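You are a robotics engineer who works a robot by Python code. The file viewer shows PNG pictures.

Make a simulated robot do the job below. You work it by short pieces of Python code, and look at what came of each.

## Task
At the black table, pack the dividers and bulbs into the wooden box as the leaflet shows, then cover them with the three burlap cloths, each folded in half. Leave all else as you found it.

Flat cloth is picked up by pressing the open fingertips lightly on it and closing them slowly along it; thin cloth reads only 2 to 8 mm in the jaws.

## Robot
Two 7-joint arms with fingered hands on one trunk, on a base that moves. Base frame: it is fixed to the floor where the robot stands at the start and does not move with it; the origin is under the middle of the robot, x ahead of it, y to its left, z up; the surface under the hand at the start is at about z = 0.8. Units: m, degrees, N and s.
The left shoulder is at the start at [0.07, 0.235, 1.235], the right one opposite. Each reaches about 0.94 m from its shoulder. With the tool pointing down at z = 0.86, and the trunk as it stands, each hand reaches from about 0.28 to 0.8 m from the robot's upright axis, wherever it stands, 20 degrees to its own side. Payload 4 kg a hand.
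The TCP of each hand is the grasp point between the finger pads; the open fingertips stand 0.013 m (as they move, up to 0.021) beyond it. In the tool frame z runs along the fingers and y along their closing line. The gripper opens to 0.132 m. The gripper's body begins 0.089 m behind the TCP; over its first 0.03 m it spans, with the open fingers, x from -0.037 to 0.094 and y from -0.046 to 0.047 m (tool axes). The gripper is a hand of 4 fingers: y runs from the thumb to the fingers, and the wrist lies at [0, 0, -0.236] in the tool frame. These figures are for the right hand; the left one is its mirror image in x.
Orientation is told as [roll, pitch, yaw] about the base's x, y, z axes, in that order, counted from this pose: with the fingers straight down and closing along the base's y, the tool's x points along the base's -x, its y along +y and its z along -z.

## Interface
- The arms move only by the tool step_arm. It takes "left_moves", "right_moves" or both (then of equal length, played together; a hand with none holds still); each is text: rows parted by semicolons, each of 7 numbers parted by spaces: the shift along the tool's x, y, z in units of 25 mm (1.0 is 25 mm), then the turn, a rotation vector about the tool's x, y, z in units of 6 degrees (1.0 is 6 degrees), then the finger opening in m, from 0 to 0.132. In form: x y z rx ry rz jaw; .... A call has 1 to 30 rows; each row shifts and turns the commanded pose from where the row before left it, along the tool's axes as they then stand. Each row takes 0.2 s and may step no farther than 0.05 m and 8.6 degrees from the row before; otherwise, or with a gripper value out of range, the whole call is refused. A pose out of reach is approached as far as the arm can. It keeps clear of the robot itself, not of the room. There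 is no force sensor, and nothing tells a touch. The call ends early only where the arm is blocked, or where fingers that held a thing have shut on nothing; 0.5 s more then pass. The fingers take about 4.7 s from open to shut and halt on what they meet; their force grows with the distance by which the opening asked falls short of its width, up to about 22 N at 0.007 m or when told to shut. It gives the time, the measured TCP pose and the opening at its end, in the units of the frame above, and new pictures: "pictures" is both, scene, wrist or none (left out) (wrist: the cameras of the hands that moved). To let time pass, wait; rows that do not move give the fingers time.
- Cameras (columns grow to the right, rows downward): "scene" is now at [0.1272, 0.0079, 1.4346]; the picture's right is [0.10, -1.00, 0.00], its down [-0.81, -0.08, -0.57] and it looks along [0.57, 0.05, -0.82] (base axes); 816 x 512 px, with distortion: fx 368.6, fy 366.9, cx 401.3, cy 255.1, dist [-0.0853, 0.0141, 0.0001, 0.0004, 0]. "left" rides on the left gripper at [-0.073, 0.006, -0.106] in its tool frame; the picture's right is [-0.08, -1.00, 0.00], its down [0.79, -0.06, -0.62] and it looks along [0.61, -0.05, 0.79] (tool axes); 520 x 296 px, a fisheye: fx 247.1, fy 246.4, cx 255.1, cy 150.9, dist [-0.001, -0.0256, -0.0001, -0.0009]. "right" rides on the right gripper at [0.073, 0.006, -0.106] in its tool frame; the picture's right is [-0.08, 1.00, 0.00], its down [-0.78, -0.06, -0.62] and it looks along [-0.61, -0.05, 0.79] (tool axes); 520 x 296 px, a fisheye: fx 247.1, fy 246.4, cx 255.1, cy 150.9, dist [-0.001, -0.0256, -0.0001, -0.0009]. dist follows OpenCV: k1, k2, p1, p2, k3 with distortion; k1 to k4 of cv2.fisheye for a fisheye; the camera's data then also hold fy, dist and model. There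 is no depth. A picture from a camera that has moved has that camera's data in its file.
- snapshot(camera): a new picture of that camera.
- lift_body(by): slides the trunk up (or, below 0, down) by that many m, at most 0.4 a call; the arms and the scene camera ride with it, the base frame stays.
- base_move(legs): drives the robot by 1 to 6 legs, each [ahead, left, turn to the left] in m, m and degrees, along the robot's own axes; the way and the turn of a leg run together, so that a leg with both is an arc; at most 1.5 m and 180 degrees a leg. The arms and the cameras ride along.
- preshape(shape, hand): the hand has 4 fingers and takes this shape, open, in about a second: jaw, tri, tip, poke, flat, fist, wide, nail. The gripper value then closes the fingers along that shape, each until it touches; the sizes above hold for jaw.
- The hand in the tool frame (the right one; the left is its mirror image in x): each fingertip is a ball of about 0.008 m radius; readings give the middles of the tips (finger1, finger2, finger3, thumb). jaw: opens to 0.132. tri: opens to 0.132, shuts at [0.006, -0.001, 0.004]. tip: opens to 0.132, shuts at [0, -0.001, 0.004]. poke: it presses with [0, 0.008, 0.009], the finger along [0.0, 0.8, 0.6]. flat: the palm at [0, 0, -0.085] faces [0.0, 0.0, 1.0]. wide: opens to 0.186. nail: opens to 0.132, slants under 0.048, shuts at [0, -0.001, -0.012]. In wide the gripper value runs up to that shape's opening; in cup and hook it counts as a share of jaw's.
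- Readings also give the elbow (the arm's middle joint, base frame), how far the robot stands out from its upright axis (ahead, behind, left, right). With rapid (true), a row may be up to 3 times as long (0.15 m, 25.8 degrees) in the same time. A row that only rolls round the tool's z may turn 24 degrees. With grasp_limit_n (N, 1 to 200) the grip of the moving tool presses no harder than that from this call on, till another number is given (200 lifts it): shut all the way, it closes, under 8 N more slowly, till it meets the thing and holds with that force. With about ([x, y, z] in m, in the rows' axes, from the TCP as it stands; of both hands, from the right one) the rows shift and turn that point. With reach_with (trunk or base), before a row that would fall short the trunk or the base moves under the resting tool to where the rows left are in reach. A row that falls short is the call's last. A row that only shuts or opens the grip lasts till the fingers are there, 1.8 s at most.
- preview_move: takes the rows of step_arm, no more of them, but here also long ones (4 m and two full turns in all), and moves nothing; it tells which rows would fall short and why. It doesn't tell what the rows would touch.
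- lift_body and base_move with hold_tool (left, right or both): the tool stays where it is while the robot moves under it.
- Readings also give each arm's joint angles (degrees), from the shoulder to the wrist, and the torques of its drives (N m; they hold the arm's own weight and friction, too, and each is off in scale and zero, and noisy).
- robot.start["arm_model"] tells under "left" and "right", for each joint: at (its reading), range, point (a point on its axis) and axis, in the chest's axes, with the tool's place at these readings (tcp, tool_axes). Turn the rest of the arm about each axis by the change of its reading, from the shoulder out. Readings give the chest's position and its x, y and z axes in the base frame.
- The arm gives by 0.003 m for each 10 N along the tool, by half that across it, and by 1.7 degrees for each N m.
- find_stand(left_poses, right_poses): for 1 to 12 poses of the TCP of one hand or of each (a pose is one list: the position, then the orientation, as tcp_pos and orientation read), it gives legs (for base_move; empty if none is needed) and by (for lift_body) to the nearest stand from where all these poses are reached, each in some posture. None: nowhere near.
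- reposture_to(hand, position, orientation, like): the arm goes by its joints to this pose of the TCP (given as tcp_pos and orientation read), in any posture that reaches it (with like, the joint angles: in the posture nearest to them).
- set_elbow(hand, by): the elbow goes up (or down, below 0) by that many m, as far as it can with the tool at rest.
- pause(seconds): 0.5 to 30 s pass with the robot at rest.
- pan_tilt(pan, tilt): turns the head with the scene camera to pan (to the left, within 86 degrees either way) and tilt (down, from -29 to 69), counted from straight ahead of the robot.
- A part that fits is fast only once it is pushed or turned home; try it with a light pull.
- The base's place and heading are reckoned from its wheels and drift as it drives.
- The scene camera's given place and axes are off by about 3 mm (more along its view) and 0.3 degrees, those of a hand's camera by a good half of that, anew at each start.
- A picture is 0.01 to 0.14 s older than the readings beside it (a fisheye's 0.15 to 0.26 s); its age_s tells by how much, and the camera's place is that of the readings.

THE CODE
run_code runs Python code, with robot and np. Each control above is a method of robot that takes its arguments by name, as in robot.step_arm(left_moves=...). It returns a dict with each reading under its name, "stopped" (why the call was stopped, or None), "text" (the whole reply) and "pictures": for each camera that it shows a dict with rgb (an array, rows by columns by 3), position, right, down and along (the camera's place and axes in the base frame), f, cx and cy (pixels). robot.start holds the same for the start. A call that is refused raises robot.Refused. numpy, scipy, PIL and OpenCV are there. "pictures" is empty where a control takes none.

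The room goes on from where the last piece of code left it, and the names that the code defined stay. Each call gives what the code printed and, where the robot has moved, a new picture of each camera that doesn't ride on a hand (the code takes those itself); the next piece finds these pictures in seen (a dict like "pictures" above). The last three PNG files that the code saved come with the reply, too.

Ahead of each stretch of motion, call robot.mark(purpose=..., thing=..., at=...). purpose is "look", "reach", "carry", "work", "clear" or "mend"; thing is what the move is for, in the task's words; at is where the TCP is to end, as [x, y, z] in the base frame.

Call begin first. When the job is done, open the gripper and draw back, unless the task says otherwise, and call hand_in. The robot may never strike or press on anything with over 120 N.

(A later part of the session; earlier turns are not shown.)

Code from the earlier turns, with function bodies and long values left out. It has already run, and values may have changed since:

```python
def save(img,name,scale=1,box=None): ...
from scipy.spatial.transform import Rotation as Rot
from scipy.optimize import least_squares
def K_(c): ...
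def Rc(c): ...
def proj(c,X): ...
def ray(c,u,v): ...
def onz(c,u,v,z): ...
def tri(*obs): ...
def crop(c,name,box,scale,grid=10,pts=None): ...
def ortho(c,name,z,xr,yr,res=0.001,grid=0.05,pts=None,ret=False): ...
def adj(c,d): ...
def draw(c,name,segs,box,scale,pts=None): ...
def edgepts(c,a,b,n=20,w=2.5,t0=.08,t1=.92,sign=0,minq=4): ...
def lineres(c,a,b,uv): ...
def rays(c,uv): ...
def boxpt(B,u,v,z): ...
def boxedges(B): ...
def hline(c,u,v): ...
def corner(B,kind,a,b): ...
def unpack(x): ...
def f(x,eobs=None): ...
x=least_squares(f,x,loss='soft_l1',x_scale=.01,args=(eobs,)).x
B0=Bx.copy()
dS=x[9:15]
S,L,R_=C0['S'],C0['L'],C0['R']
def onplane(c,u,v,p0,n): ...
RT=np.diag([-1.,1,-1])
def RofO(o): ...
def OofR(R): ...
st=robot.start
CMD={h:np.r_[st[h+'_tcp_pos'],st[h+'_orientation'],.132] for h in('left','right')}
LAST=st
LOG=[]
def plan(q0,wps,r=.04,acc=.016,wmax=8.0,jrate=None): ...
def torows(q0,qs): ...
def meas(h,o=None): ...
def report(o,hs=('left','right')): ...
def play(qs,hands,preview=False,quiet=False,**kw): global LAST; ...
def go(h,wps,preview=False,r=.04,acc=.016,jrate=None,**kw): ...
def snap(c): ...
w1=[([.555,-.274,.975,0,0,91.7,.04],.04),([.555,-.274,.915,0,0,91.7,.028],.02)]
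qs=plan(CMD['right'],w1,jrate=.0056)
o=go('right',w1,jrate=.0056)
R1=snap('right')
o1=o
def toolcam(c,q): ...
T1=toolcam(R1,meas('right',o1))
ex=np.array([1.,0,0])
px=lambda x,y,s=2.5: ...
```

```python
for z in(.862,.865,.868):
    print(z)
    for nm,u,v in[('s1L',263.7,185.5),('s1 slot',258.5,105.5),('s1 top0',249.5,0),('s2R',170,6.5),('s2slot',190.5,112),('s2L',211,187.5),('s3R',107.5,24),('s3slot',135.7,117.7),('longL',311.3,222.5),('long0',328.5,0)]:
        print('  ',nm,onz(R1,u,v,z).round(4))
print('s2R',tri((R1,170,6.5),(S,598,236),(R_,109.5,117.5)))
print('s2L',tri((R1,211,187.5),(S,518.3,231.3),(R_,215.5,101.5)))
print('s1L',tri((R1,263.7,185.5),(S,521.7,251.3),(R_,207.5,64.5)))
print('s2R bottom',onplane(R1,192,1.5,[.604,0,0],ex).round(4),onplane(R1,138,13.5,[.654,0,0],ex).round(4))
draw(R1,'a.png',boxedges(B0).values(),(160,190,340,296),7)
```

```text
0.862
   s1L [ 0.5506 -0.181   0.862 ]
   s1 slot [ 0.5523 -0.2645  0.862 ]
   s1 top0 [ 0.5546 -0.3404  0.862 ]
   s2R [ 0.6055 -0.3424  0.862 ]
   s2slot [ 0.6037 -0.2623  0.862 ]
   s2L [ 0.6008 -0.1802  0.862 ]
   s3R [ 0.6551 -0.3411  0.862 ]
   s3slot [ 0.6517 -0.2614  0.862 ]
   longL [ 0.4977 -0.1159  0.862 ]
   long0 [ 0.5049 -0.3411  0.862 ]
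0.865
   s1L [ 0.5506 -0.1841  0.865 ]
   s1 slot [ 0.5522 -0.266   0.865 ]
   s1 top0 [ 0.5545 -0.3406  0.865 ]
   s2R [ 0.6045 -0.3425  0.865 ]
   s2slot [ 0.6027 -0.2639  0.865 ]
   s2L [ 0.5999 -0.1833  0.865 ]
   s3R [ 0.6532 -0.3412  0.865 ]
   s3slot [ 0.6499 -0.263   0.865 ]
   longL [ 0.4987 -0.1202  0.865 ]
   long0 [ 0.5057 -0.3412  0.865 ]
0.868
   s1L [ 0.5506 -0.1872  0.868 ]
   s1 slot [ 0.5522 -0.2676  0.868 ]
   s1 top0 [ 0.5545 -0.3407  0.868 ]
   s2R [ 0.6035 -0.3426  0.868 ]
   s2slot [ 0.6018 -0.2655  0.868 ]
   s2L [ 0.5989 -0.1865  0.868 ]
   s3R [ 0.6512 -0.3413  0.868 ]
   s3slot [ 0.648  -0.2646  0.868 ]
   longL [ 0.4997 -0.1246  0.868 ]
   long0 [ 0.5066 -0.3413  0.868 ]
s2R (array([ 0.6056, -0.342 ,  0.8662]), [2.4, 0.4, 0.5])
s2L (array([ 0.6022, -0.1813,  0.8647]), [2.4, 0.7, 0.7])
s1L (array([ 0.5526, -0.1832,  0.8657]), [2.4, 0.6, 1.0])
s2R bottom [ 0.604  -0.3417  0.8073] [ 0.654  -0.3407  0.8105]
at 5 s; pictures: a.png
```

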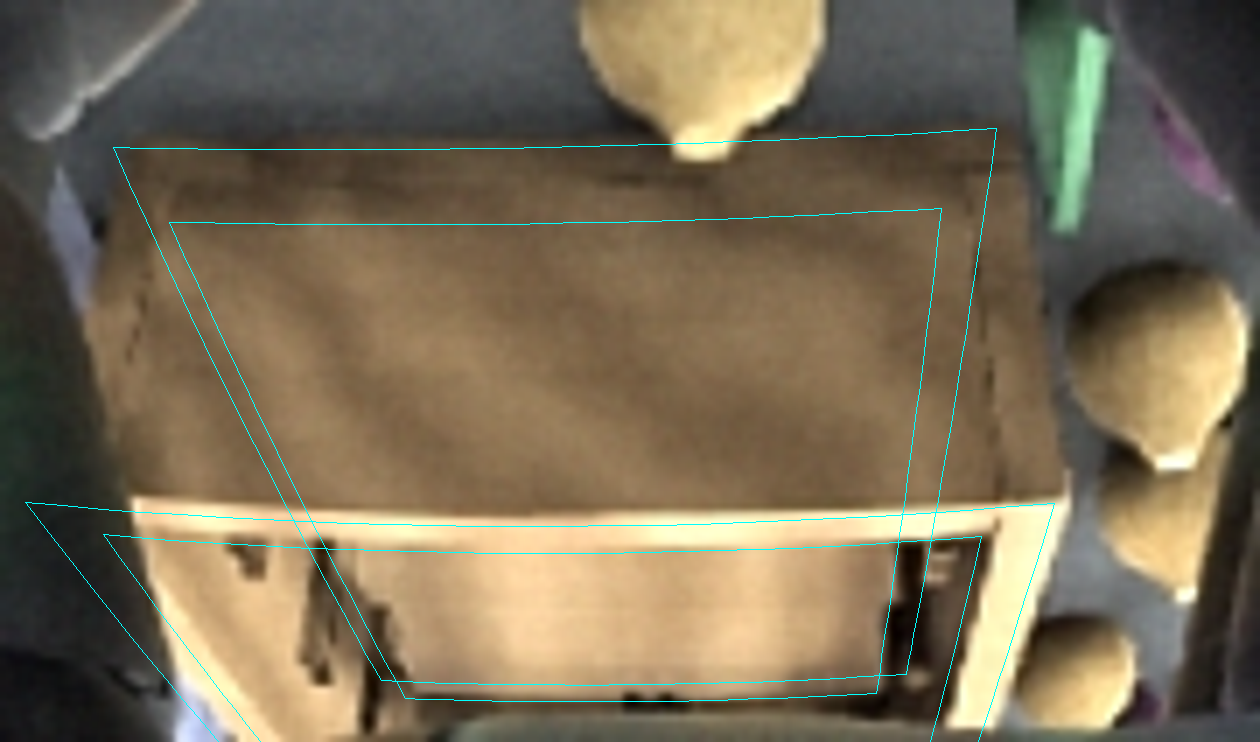

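```python
q=[.5535,-.2737,.8555,0,0,91.5]
qs=plan(CMD['right'],[([.5535,-.2737,.885,0,0,91.5,.016],.02),(q+[.016],.015)],r=.01)
qs=np.vstack([qs,q+[0.],q+[0.]])
o=play(qs,['right']); print(o['right_fingertips'])
R2=snap('right'); o2=o
save(R2['rgb'],'r.png',2.5)
```

```text
7 rows
t 8.2 stopped None chest [0.0044, 0.0003, 1.2336]
right meas [0.5525, -0.2749, 0.8571, 0.1, 0.0, 91.7, 0.0] 
   cmd [0.5535, -0.2737, 0.8555, 0.0, 0.0, 91.5, 0.0] 
   elbow [0.348, -0.4369, 1.2951] joints [106.1, 39.4, -127.0, 95.0, -62.4, 10.0, -37.7] tq [20.5, -3.51, 9.39, -2.26, 0.25, 0.01, -0.29]
[[0.023, 0.0077, 0.0055], [0.0005, 0.008, 0.0048], [-0.0238, 0.008, 0.0044], [-0.0004, -0.0086, 0.0029]]
at 8 s; pictures: scene, r.png
```

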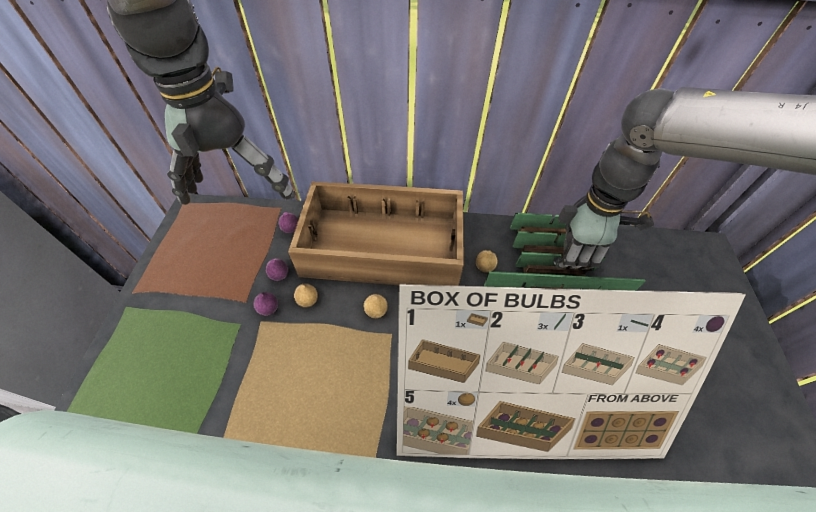

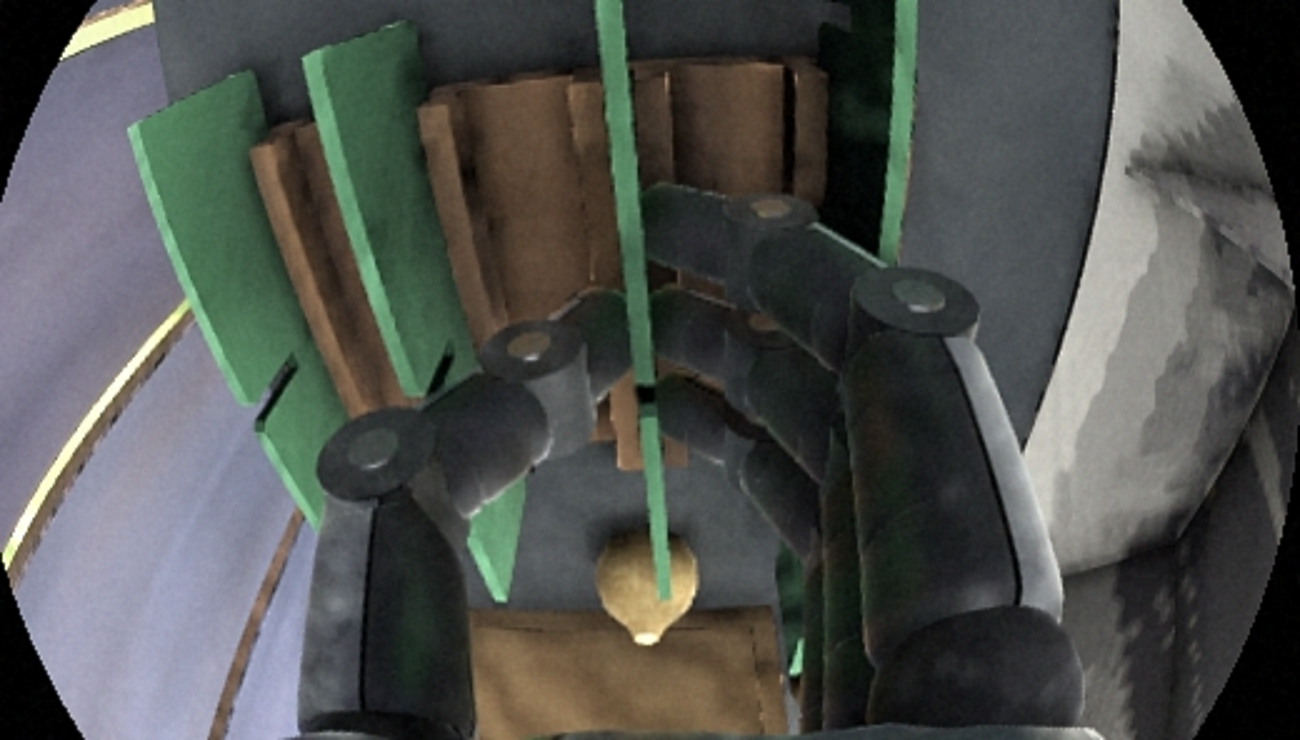

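```python
crop(R2,'a.png',(40,0,280,190),6)
crop(R2,'b.png',(180,140,340,270),8)
```

```text
at 8 s; pictures: a.png, b.png
```

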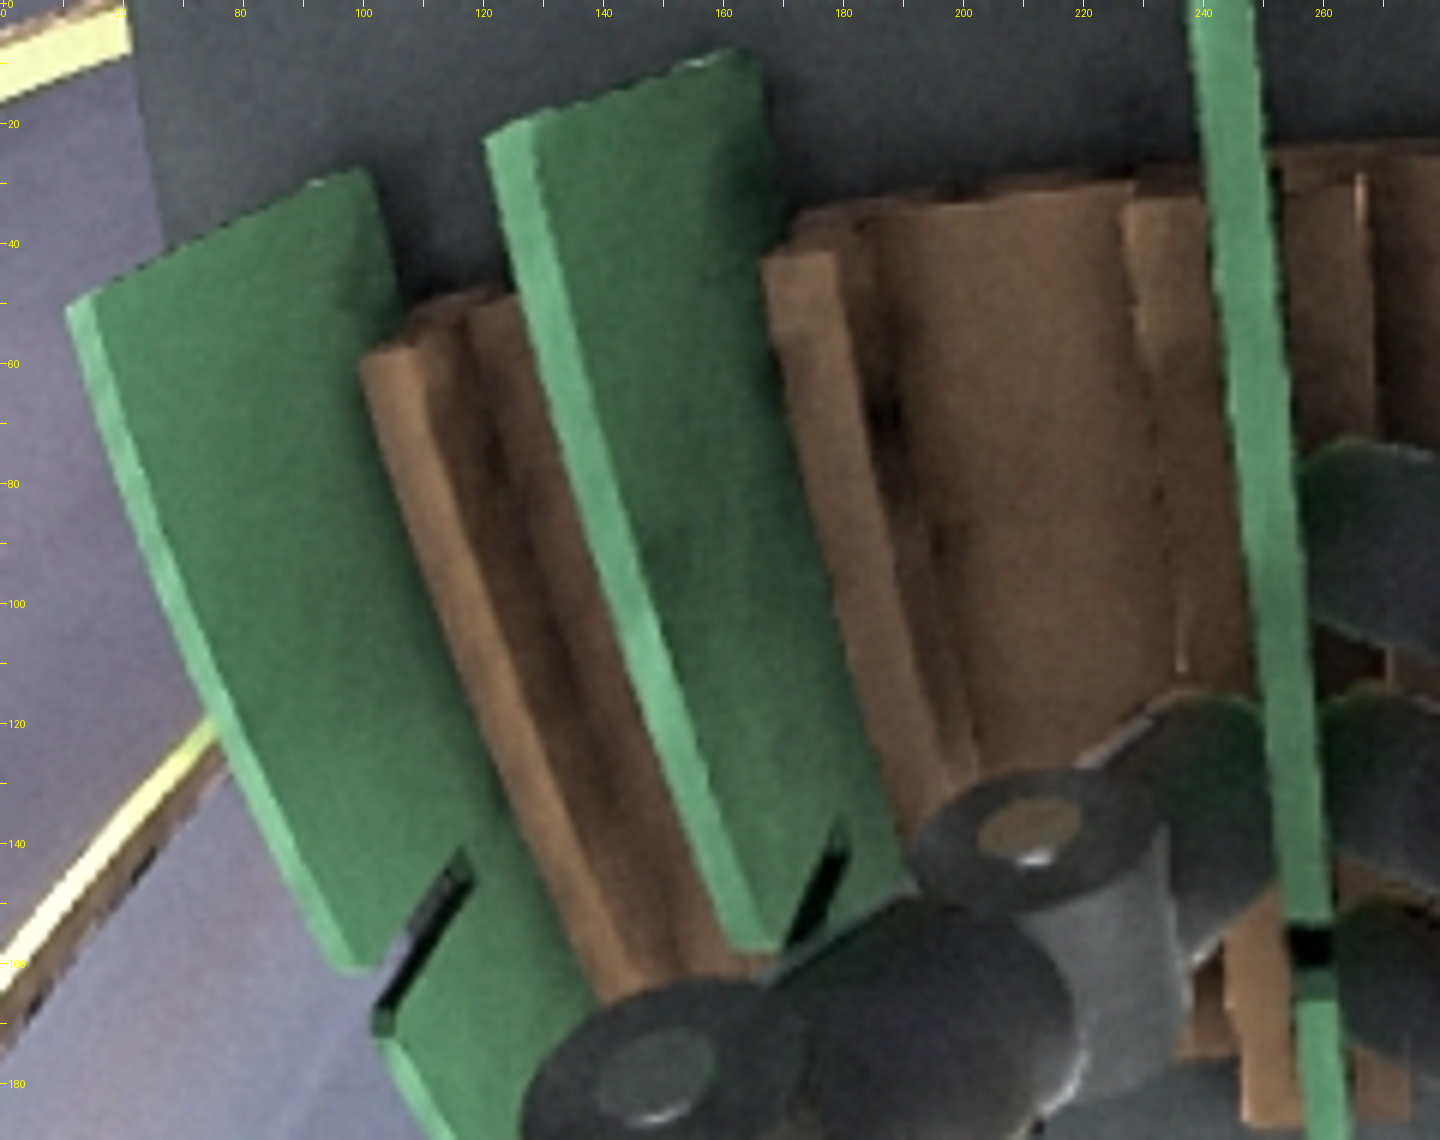

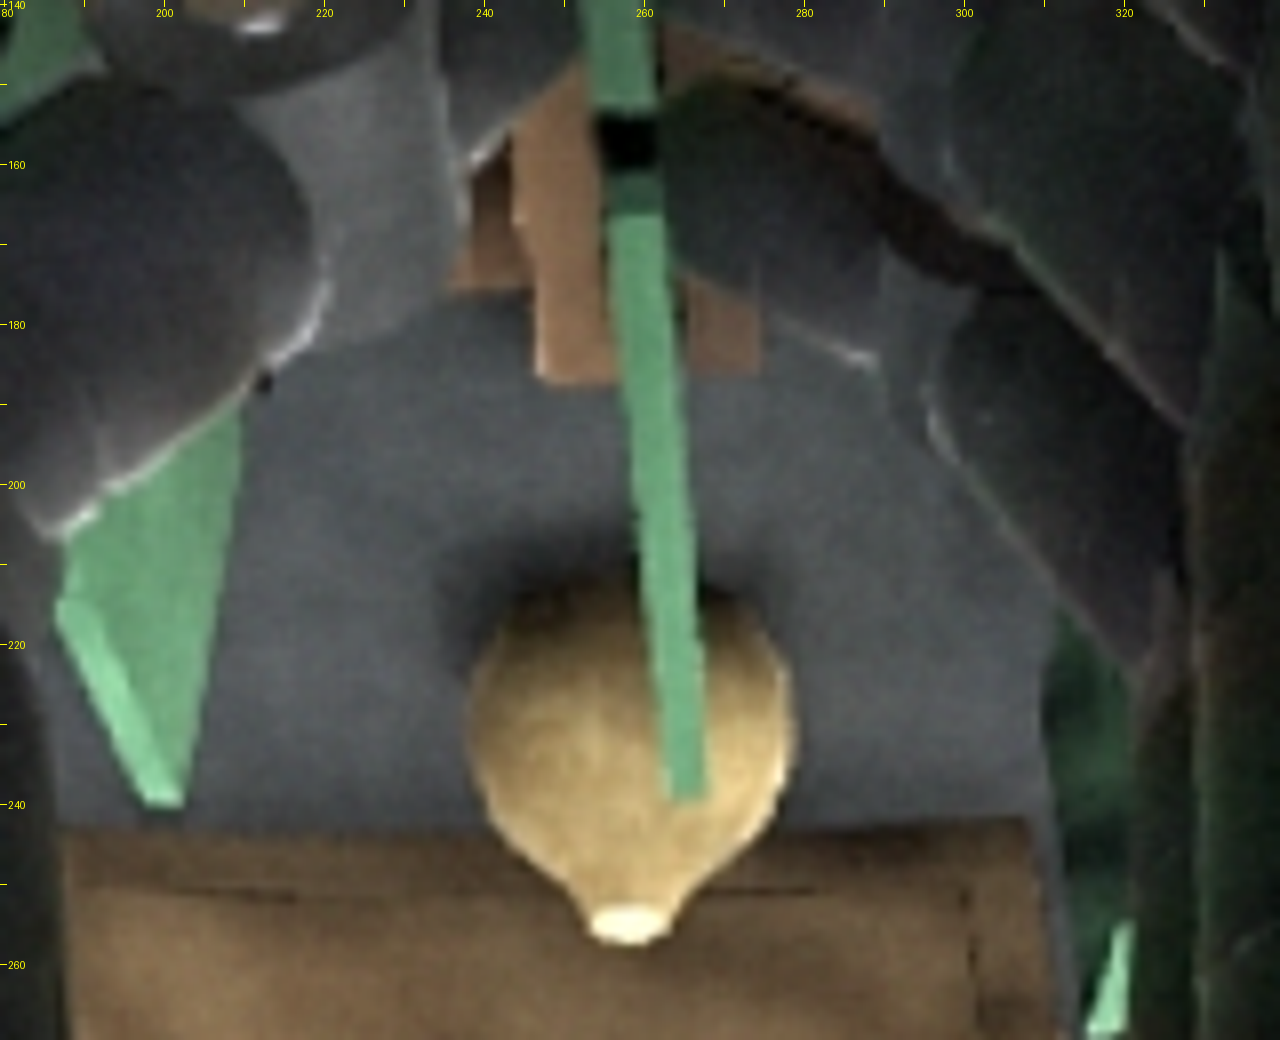

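```python
print('s2R',tri((R1,170,6.5),(R2,124,20.7)))
print('s2L',tri((R1,211,187.5),(R2,200,240.3)))
print('s3R',tri((R1,107.5,24),(R2,52.5,49.5)))
print('s3Rb',tri((R1,138,13.5),(R2,100.5,27)))
print('s2Rb',tri((R1,192,1.5),(R2,165,7)))
print('s1L',tri((R1,263.7,185.5),(R2,265.2,239.6)))
print('Y4 tip',tri((R1,259.5,210),(R2,258,255)))
T2=toolcam(R2,meas('right',o2)); print({k:np.round(T2[k],4) for k in('position','right','down','along')})
for z in(-.006,-.007,-.008):
    print(z,[onz(T2,u,v,z).round(4).tolist() for u,v in[(243,0),(257.5,153.3),(259,166.2),(265.2,239.6)]])
print([onz(R2,u,v,.864).round(4).tolist() for u,v in[(124,20.7),(200,240.3),(52.5,49.5),(265.2,239.6)]])
print(onplane(R2,165,7,[.6045-.002,0,0],ex),onplane(R2,100.5,27,[.6538-.002,0,0],ex))
```

```text
s2R (array([ 0.6051, -0.3426,  0.8633]), [0.2, 0.2])
s2L (array([ 0.6007, -0.1805,  0.8623]), [0.0, 0.0])
s3R (array([ 0.6549, -0.3411,  0.8623]), [0.0, 0.0])
s3Rb (array([ 0.653 , -0.3407,  0.8125]), [0.0, 0.0])
s2Rb (array([ 0.6013, -0.3425,  0.8184]), [0.6, 0.8])
s1L (array([ 0.5498, -0.1816,  0.8626]), [0.9, 1.1])
Y4 tip (array([ 0.5564, -0.1228,  0.8452]), [0.1, 0.1])
{'position': array([ 0.0728,  0.0055, -0.1065]), 'right': array([-0.0763,  0.9971, -0.0016]), 'down': array([-0.7853, -0.0612, -0.616 ]), 'along': array([-0.6144, -0.0458,  0.7876])}
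-0.006 [[0.0683, 0.0007, -0.006], [-0.0073, 0.0008, -0.006], [-0.0163, 0.001, -0.006], [-0.0925, 0.0008, -0.006]]
-0.007 [[0.0683, 0.0008, -0.007], [-0.0065, 0.0009, -0.007], [-0.0154, 0.0011, -0.007], [-0.0909, 0.0009, -0.007]]
-0.008 [[0.0684, 0.0008, -0.008], [-0.0057, 0.0009, -0.008], [-0.0146, 0.0011, -0.008], [-0.0892, 0.0009, -0.008]]
[[0.6047, -0.3427, 0.864], [0.5998, -0.1833, 0.864], [0.6532, -0.3412, 0.864], [0.549, -0.1839, 0.864]]
[ 0.6025     -0.34286028  0.81505718] [ 0.6518     -0.34074411  0.81429677]
at 8 s; pictures: none, as the robot has not moved
```

```python
robot.mark(purpose='carry',thing='short divider',at=[.577,.018,.857])
c=CMD['right']
o=go('right',[([c[0],c[1],.885,0,0,91.5,0],.015,0.005),([c[0],c[1],.97,0,0,91.5,0],.04),([.577,.0185,.97,0,0,0.2,0],.04,.03),([.577,.0185,.947,0,0,0.2,0],.02)])
R3=snap('right'); L3=snap('left'); S3=snap('scene'); o3=o
save(R3['rgb'],'r.png',2.5); crop(L3,'l.png',(340,0,520,110),7)
```

```text
18 rows
t 12.8 stopped None chest [0.0048, 0.0016, 1.2339]
right meas [0.5763, 0.018, 0.9483, 0.0, -0.2, 0.2, 0.0] 
   cmd [0.577, 0.0185, 0.947, 0.0, 0.0, 0.2, 0.0] 
   elbow [0.403, -0.2101, 1.3339] joints [109.0, 0.5, -116.2, 75.2, -69.3, 24.5, 74.8] tq [22.62, 1.65, 8.38, -3.53, 0.12, 0.09, -0.24]
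at 13 s; pictures: scene, r.png, l.png
```

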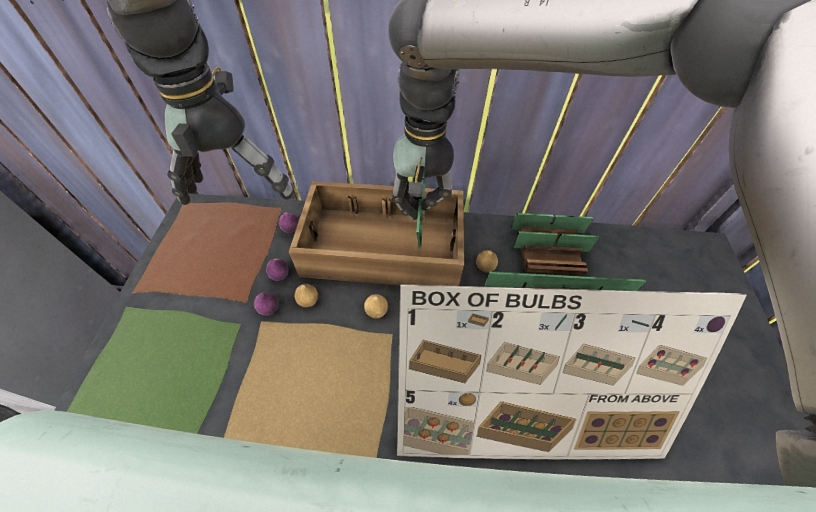

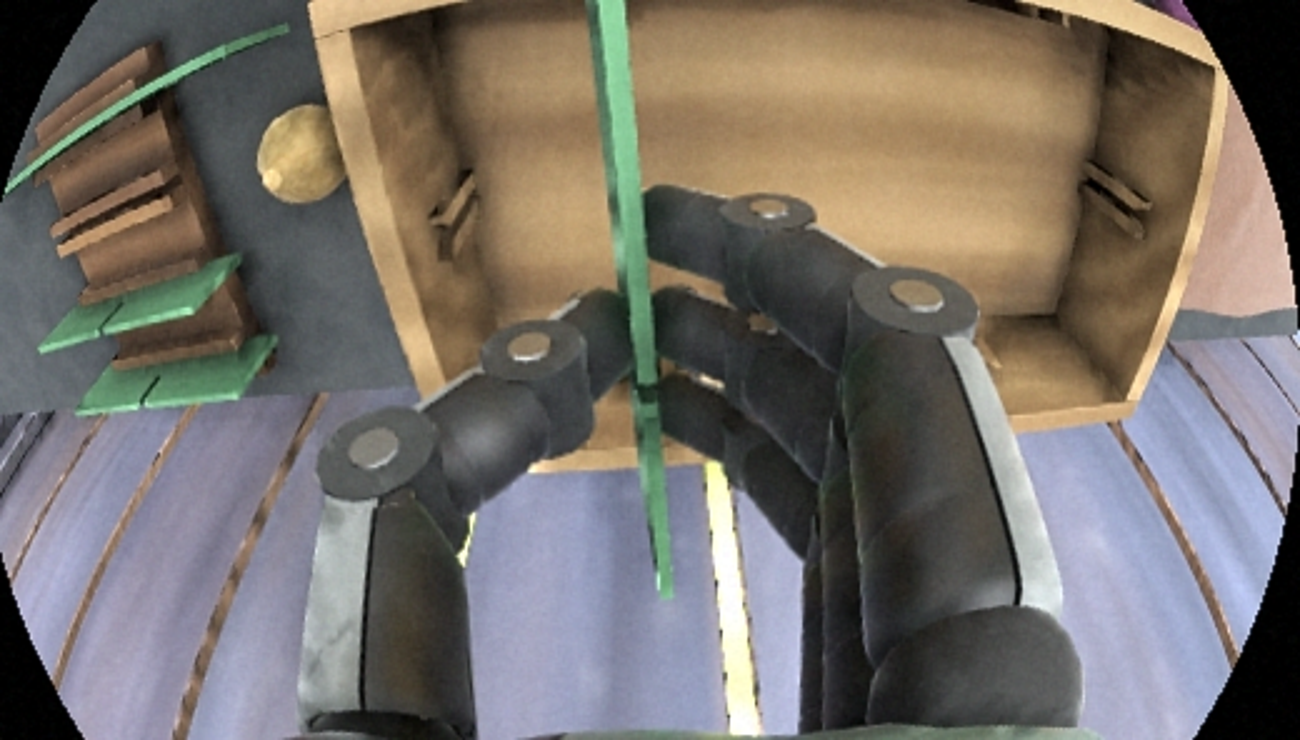

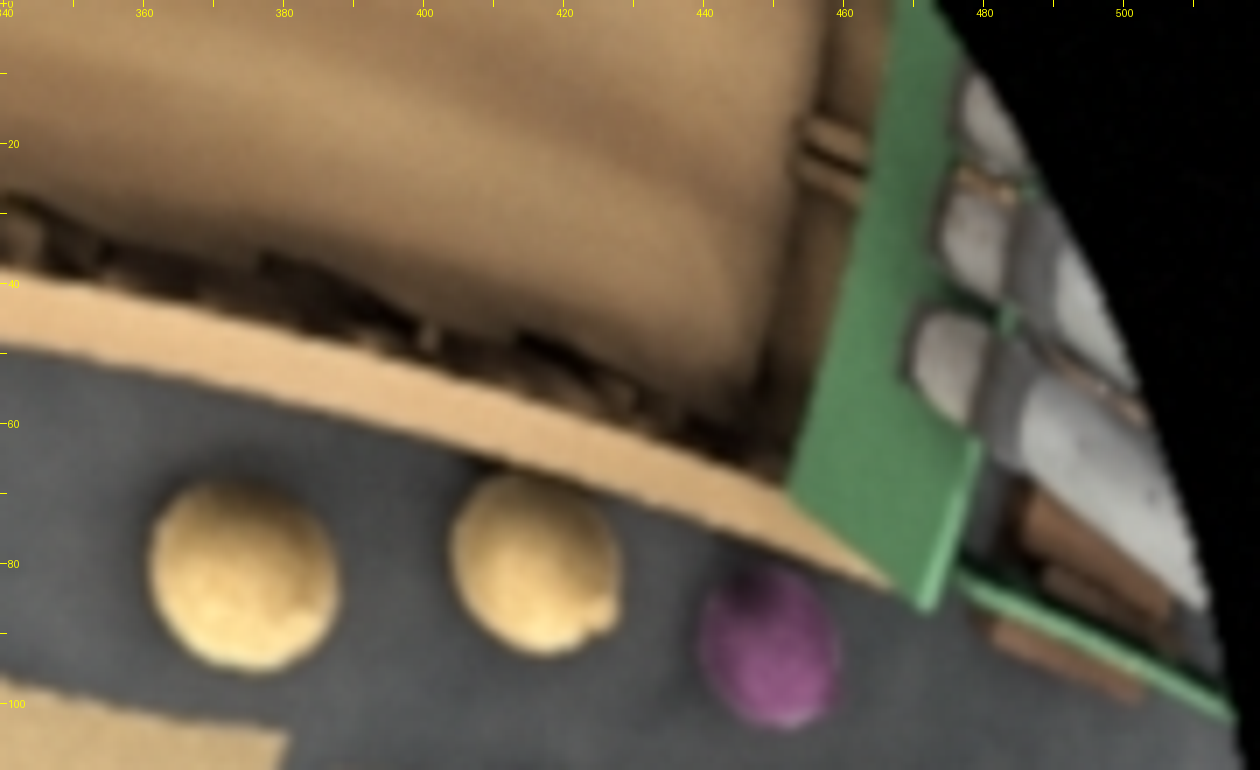

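```python
def register(c,use,Bm=None,d0=None,sg=(.003,.008),ws=(4,2,1.5),verbose=True):
    Bm=B0 if Bm is None else Bm; E=boxedges(Bm); d=np.zeros(6) if d0 is None else np.array(d0,float); dp=d.copy()
    sgv=np.r_[[sg[0]]*3,[sg[1]]*3]
    for w in ws:
        ca=adj(c,d); eo=[(e,edgepts(ca,*E[e],t0=a,t1=b,w=w,n=16)) for e,a,b in use]
        def f(d):
            ca=adj(c,d); return np.r_[np.concatenate([lineres(ca,*E[e],uv) for e,uv in eo])/.7,(d-dp)/sgv]
        d=least_squares(f,d,loss='cauchy',x_scale=.01).x
    ca=adj(c,d)
    if verbose: print(d.round(4),[(e,len(uv),float(np.median(lineres(ca,*E[e],uv)).round(2))) for e,uv in eo if len(uv)])
    return ca,d
dL=x[15:21].copy(); dR=x[21:27].copy()
useS=[('oN',.05,.6),('oF',.05,.45),('oL',.05,.95),('oR',.05,.95),('iN',.05,.6),('iF',.05,.45),('iL',.05,.95),('iR',.05,.95),('bN',.05,.55)]
S3a,d=register(S3,useS,d0=dS,sg=(.001,.002))
L3a,d=register(L3,[('oN',.05,.85),('iN',.05,.8),('iL',.02,.25),('oL',.02,.25)],d0=dL,sg=(.001,.002))
R3a,dR3=register(R3,[('iN',.1,.4),('iN',.93,.98),('oR',.03,.75),('iR',.03,.75),('iL',.1,.9),('oL',.1,.9),('oF',.03,.25),('iF',.03,.22),('oF',.66,.73),('oF',.78,.86),('iF',.68,.75),('iF',.8,.86),('fL',.1,.9)],d0=dR)
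def plate(D,Ln=.161,H=.05,T=.004):
    """D: top-edge middle xyz, roll,pitch,yaw (deg); plate along its x"""
    R=Rot.from_euler('xyz',D[3:6],degrees=True).as_matrix(); c=lambda a,b,k: np.array(D[:3])+R@[a*Ln/2,b*T/2,-k*H]
    E={}
    for b,s_ in((1,'l'),(-1,'r')):
        E['top'+s_]=(c(-1,b,0),c(1,b,0));E['bot'+s_]=(c(-1,b,1),c(1,b,1));E['near'+s_]=(c(-1,b,0),c(-1,b,1));E['far'+s_]=(c(1,b,0),c(1,b,1))
    return E,c
m=meas('right',o3); D=np.r_[m[:3]+RofO(m[3:6])@[-.0122,.0008,-.0055],0,0,.2]; print(D)
sg=list(boxedges(B0).values())+list(plate(D)[0].values())
draw(R3a,'a.png',sg,(100,0,520,260),3); draw(L3a,'b.png',sg,(400,0,520,110),9); draw(S3a,'c.png',sg,(380,170,480,280),9)
```

```text
[-0.0006 -0.0002 -0.0003  0.0009  0.0003 -0.0011] [('oN', 16, 0.02), ('oF', 16, 0.04), ('oL', 16, -0.01), ('oR', 16, -0.1), ('iN', 16, -0.03), ('iF', 16, -0.03), ('iL', 16, 0.03), ('iR', 12, 0.04), ('bN', 16, 0.06)]
[-0.0014  0.0004 -0.0029  0.0073  0.0014  0.0015] [('oN', 16, 0.27), ('iN', 16, -0.3), ('iL', 13, 0.28), ('oL', 14, -0.27)]
[ 0.0021 -0.0005  0.0015  0.005  -0.0071 -0.0038] [('iN', 11, 0.08), ('iN', 16, 0.02), ('oR', 16, -0.16), ('iR', 16, 0.23), ('iL', 16, 0.07), ('oL', 15, 0.03), ('oF', 16, -0.02), ('iF', 16, 0.0), ('oF', 15, 0.2), ('oF', 16, 0.09), ('iF', 7, -0.76), ('iF', 16, -0.48), ('fL', 13, -0.04)]
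[0.58847786 0.01884251 0.95384255 0.         0.         0.2       ]
at 13 s; pictures: a.png, b.png, c.png
```

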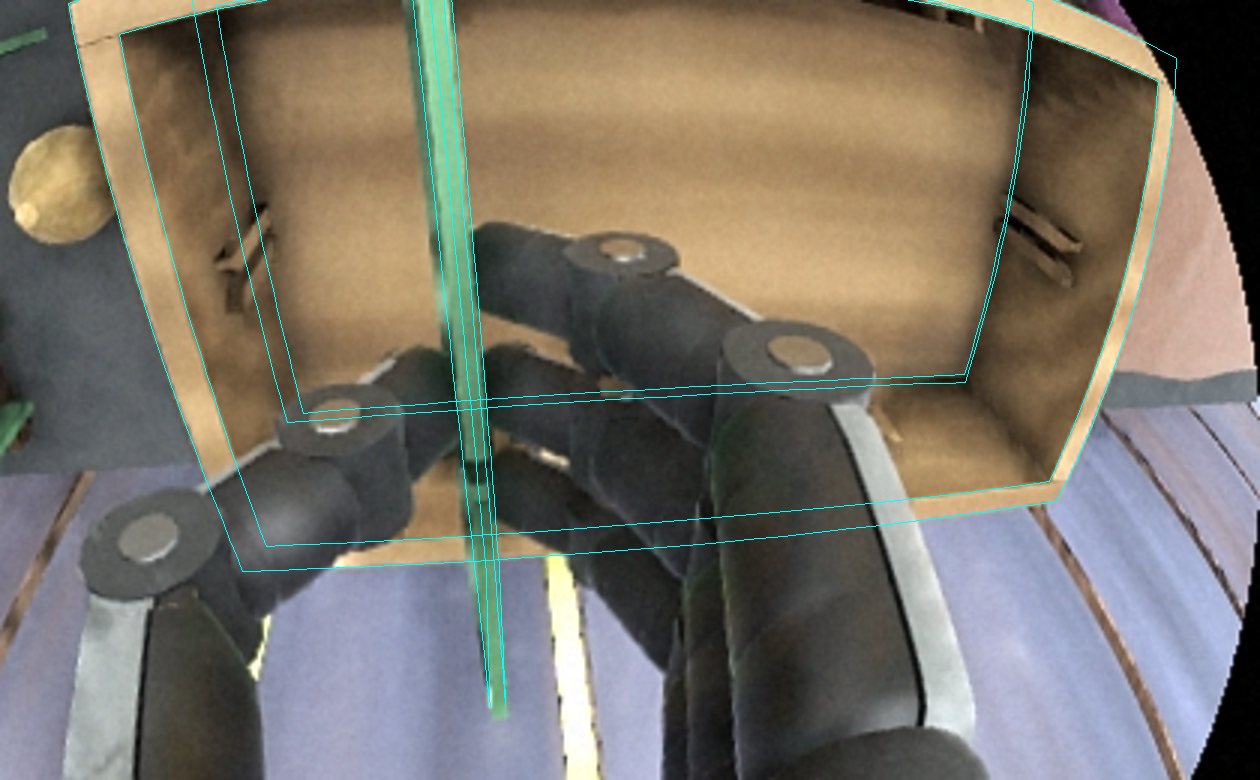

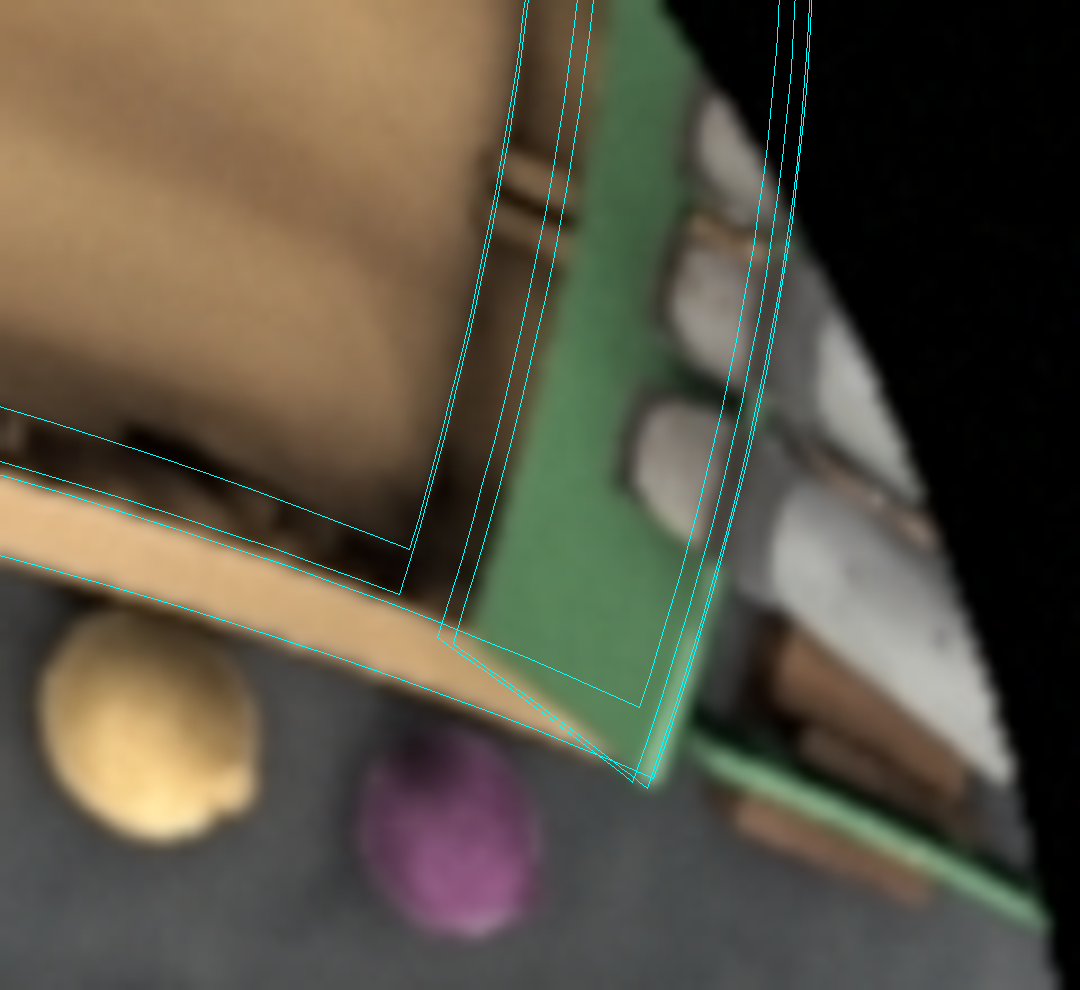

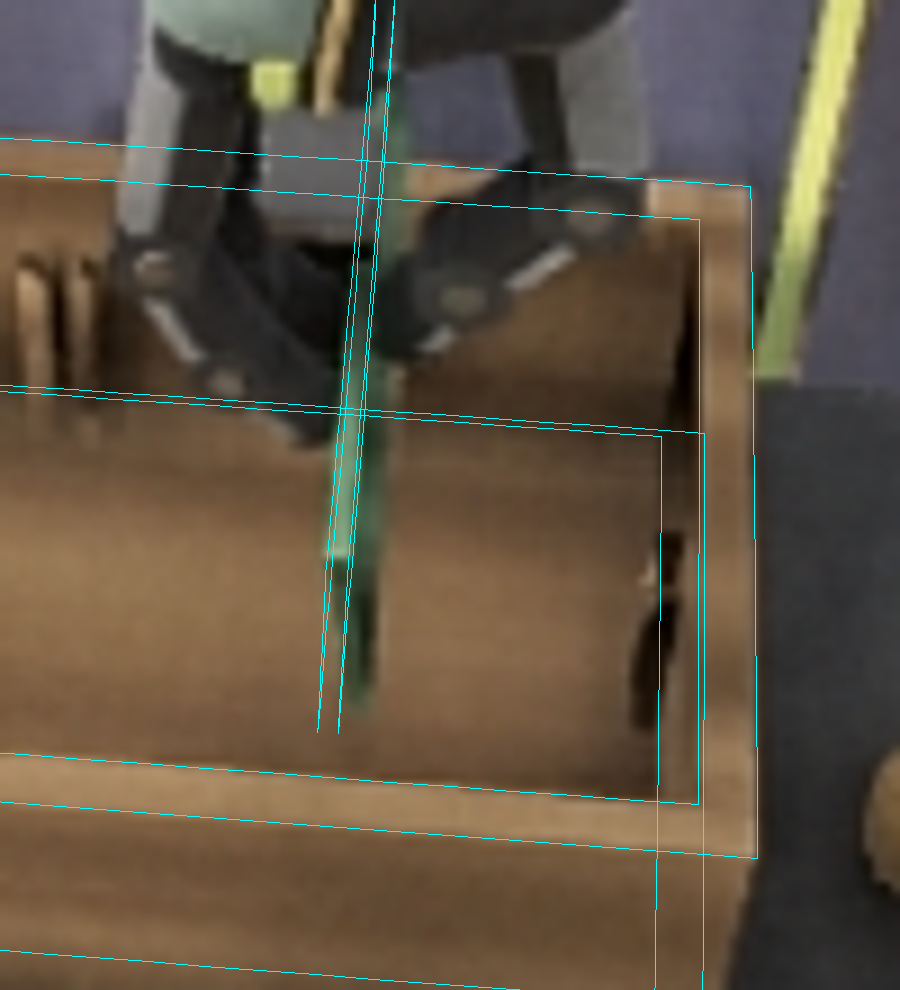

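```python
def fitplate(D0,pts,edges,Ln=.161,H=.05,sgL=.002,ws=(2.5,1.5)):
    def mk(x): return plate(x[:6],x[6],x[7])
    def f(x,eo):
        E,c=mk(x); r_=[(proj(cam,c(*k))[0]-[u,v])/.7 for cam,k,u,v in pts]
        r_+=[lineres(cam,*E[e],uv)/1.0 for cam,e,uv in eo]
        r_.append([(x[6]-Ln)/sgL,(x[7]-H)/.002]); r_.append((x[:3]-D0[:3])/.01); r_.append((x[3:6]-D0[3:6])/[10,1,2])
        return np.concatenate(r_)
    xs=[.01]*3+[5]*3+[.01]*2
    x=least_squares(f,np.r_[D0,Ln,H],args=([],),x_scale=xs).x
    for w in ws:
        E,c=mk(x); eo=[(cam,e,edgepts(cam,*E[e],t0=a,t1=b,w=w,n=10)) for cam,e,a,b in edges]
        x=least_squares(f,x,args=(eo,),x_scale=xs,loss='soft_l1').x
    E,c=mk(x)
    print('fit',x.round(4)); print(' pts',[(proj(cam,c(*k))[0]-[u,v]).round(1).tolist() for cam,k,u,v in pts]); print(' edges',[(e,len(uv),float(np.median(lineres(cam,*E[e],uv)).round(2))) for cam,e,uv in eo if len(uv)])
    return x,E,c
xp,Ep,cp=fitplate(D,[(L3a,(-1,1,1),452,69.5),(L3a,(-1,0,0),471.7,87),(S3a,(-1,0,0),417.2,231.2),(S3a,(-1,0,1),419.5,248.5),(R3a,(1,0,0),266.3,239.3)],
  [(L3a,'botl',.05,.8),(L3a,'nearl',.35,.9),(R3a,'topl',.02,.22),(R3a,'topl',.75,.97),(R3a,'botr',.03,.35),(R3a,'topr',.85,.98)])
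for a in(-1,1):
    for k in(0,1): print(a,k,cp(a,0,k).round(4))
print('inner near/far at y=.018',boxpt(B0,-B0[3]/2+B0[6],-.074,0),boxpt(B0,B0[3]/2-B0[6],-.074,0))
sg=list(Ep.values())
draw(R3a,'a.png',sg,(200,0,320,260),4); draw(L3a,'b.png',sg,(400,0,520,110),9); draw(S3a,'c.png',sg,(380,170,480,280),9)
```

```text
fit [ 0.5902  0.0196  0.9568 -6.7224 -0.1733  0.216   0.1609  0.0506]
 pts [[-0.4, 1.1], [0.3, -0.6], [-0.6, 0.4], [-0.5, 1.0], [0.4, -0.0]]
 edges [('botl', 8, -0.27), ('nearl', 10, -0.2), ('topl', 10, -0.07), ('topl', 9, 0.2), ('botr', 10, 0.02), ('topr', 9, -0.31)]
-1 0 [0.5098 0.0193 0.9565]
-1 1 [0.5099 0.0134 0.9062]
1 0 [0.6706 0.0199 0.957 ]
1 1 [0.6708 0.014  0.9067]
inner near/far at y=.018 [0.50794506 0.01800732 0.        ] [0.6711845  0.01861094 0.        ]
at 13 s; pictures: a.png, b.png, c.png
```

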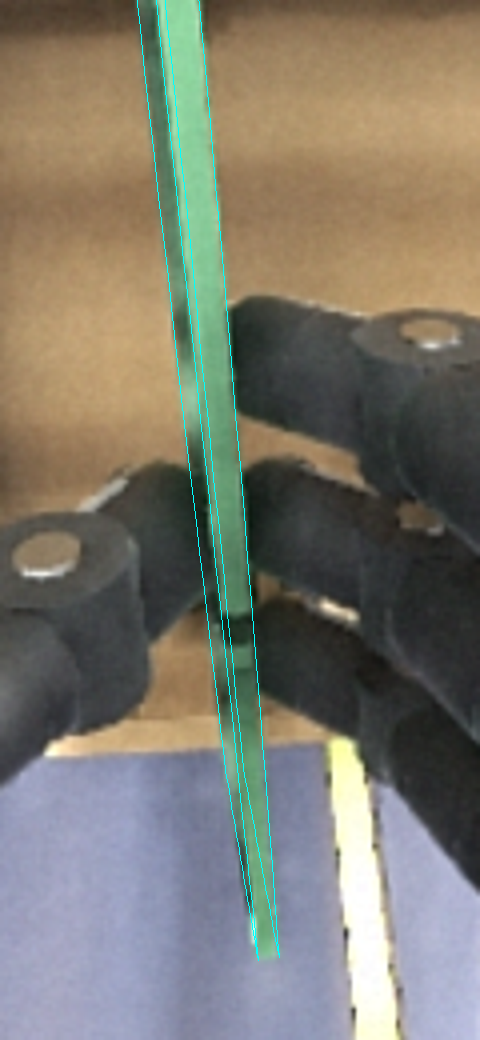

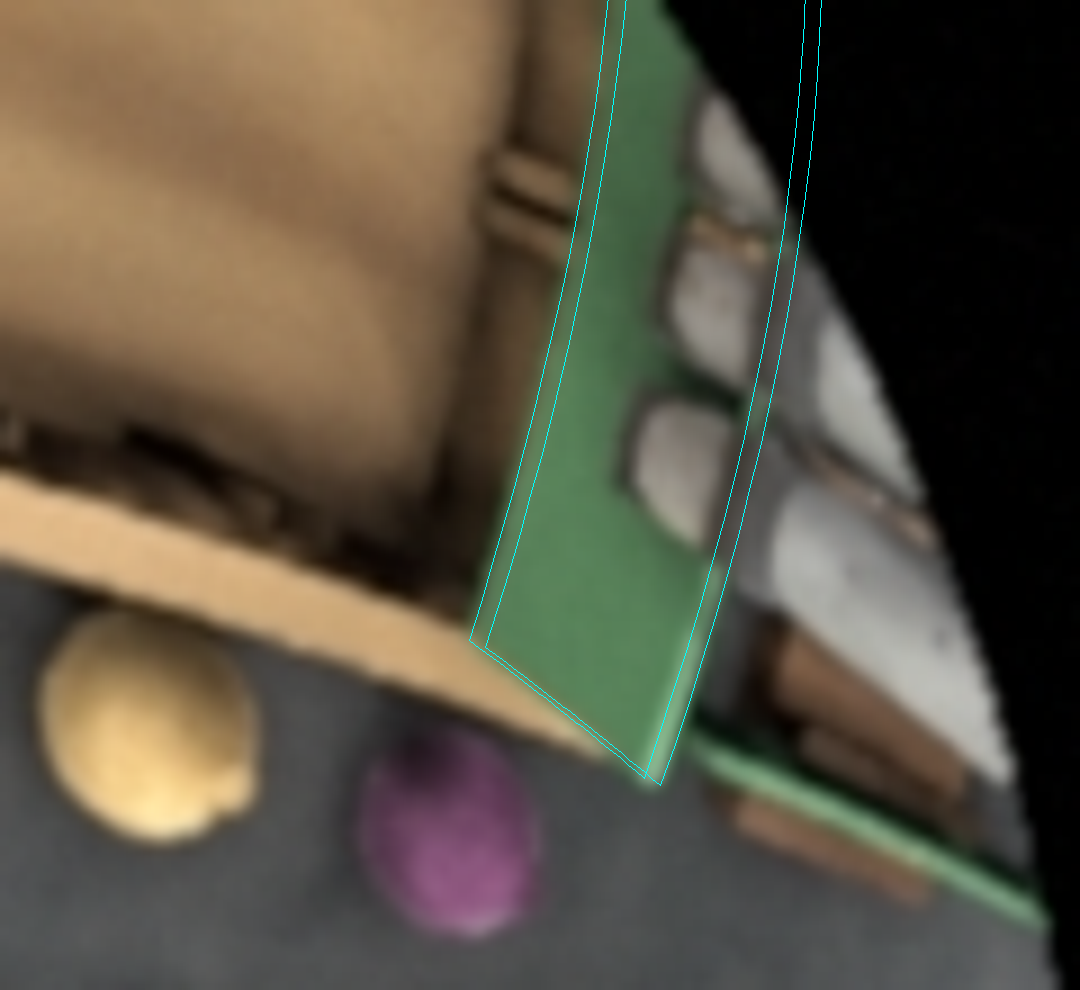

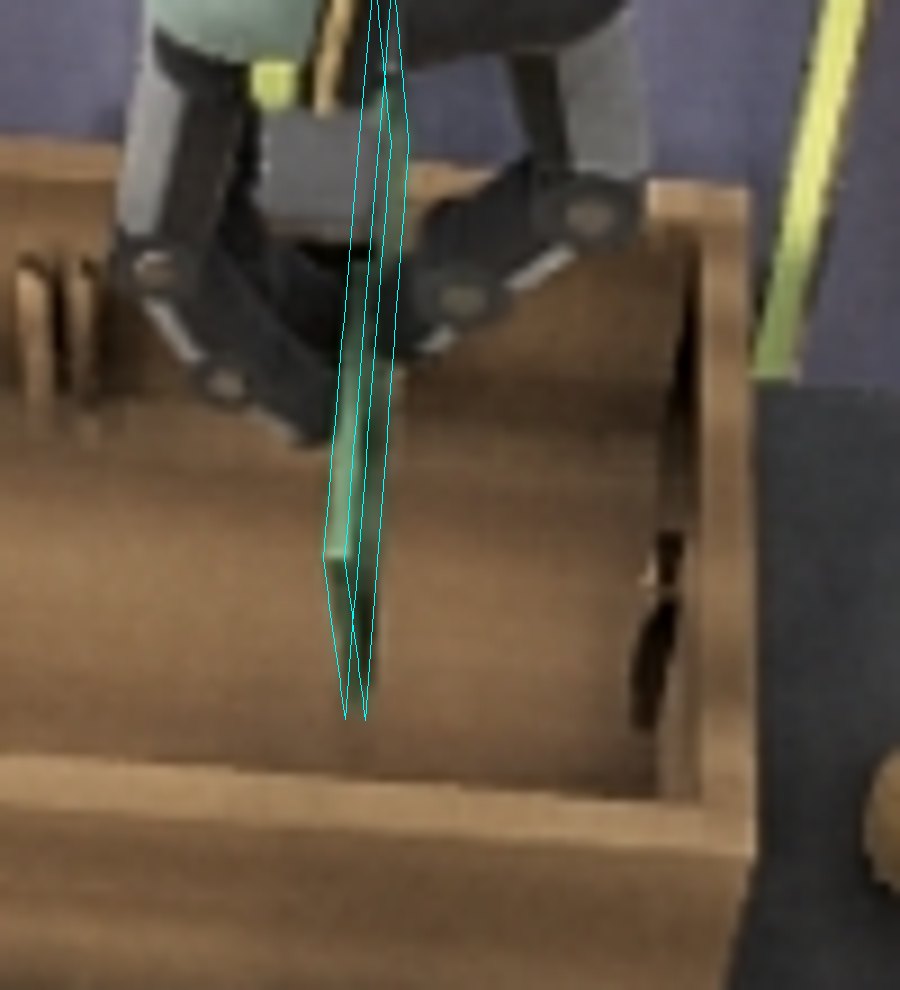

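```python
def cmd_for(q0,Dnow,bot,rpy,H=.0505):
    """command that takes the held plate (top middle pose Dnow while command is q0) to bottom middle bot, angles rpy"""
    Rn=Rot.from_euler('xyz',Dnow[3:6],degrees=True).as_matrix(); Rt=Rot.from_euler('xyz',rpy,degrees=True).as_matrix()
    bn=np.array(Dnow[:3])+Rn@[0,0,-H]; dRm=Rt@Rn.T
    return np.r_[np.array(bot)+dRm@(q0[:3]-bn),OofR(dRm@RofO(q0[3:6])),0.]
q3=CMD['right'].copy(); D3=xp[:6].copy(); D3[0]+=.0003
xc,yc=B0[0]+.074*B0[2],B0[1]-.074
cf=lambda dx,z,p=0:cmd_for(q3,D3,[xc+dx,yc,z],[0,p,.2])
wp=[(cf(.002,.897,-2.2),.008,.003),(cf(.002,.8885,-2.2),.006,.001),(cf(-.0007,.888,-2.2),.004,.001),(cf(-.0005,.881,0),.005,.002),(cf(0,.876,0),.005)]
print([w[0].round(4).tolist() for w in wp])
o=go('right',wp)
R4=snap('right'); L4=snap('left'); S4=snap('scene'); o4=o
S4a,d=register(S4,useS,d0=dS,sg=(.001,.002))
L4a,d=register(L4,[('oN',.05,.65),('iN',.05,.6),('iL',.02,.25),('oL',.02,.25)],d0=dL,sg=(.001,.002))
Ep,cp=plate([xc,yc,.876+.0505,0,0,.2]); sg=list(Ep.values())
save(R4['rgb'],'a.png',2.5); draw(L4a,'b.png',sg,(390,0,510,110),9); draw(S4a,'c.png',sg,(380,170,480,280),9)
```

```text
[[0.5765, 0.0184, 0.9372, 6.7222, -2.026, 0.2044, 0.0], [0.5765, 0.0184, 0.9287, 6.7222, -2.026, 0.2044, 0.0], [0.5738, 0.0184, 0.9282, 6.7222, -2.026, 0.2044, 0.0], [0.5755, 0.0184, 0.9217, 6.7224, 0.174, 0.2044, 0.0], [0.576, 0.0184, 0.9167, 6.7224, 0.174, 0.2044, 0.0]]
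8 rows
t 14.9 stopped None chest [0.0047, 0.0013, 1.2339]
right meas [0.5747, 0.0172, 0.9183, 6.5, 0.0, 0.0, 0.0] 
   cmd [0.576, 0.0184, 0.9167, 6.7224, 0.174, 0.2044, 0.0] 
   elbow [0.41, -0.2471, 1.31] joints [104.7, 6.7, -114.4, 79.6, -63.5, 19.9, 75.2] tq [22.88, -0.11, 8.77, -3.21, 0.46, 0.14, -0.25]
[-0.0005 -0.0001 -0.0003  0.0011  0.0003 -0.0013] [('oN', 16, 0.05), ('oF', 16, -0.01), ('oL', 16, -0.04), ('oR', 16, -0.05), ('iN', 16, -0.02), ('iF', 16, 0.01), ('iL', 16, 0.0), ('iR', 13, 0.06), ('bN', 16, -0.02)]
[-0.0013  0.0006 -0.003   0.0075  0.0014  0.0016] [('oN', 16, 0.25), ('iN', 16, -0.3), ('iL', 13, 0.21), ('oL', 14, -0.24)]
at 15 s; pictures: scene, a.png, b.png, c.png
```

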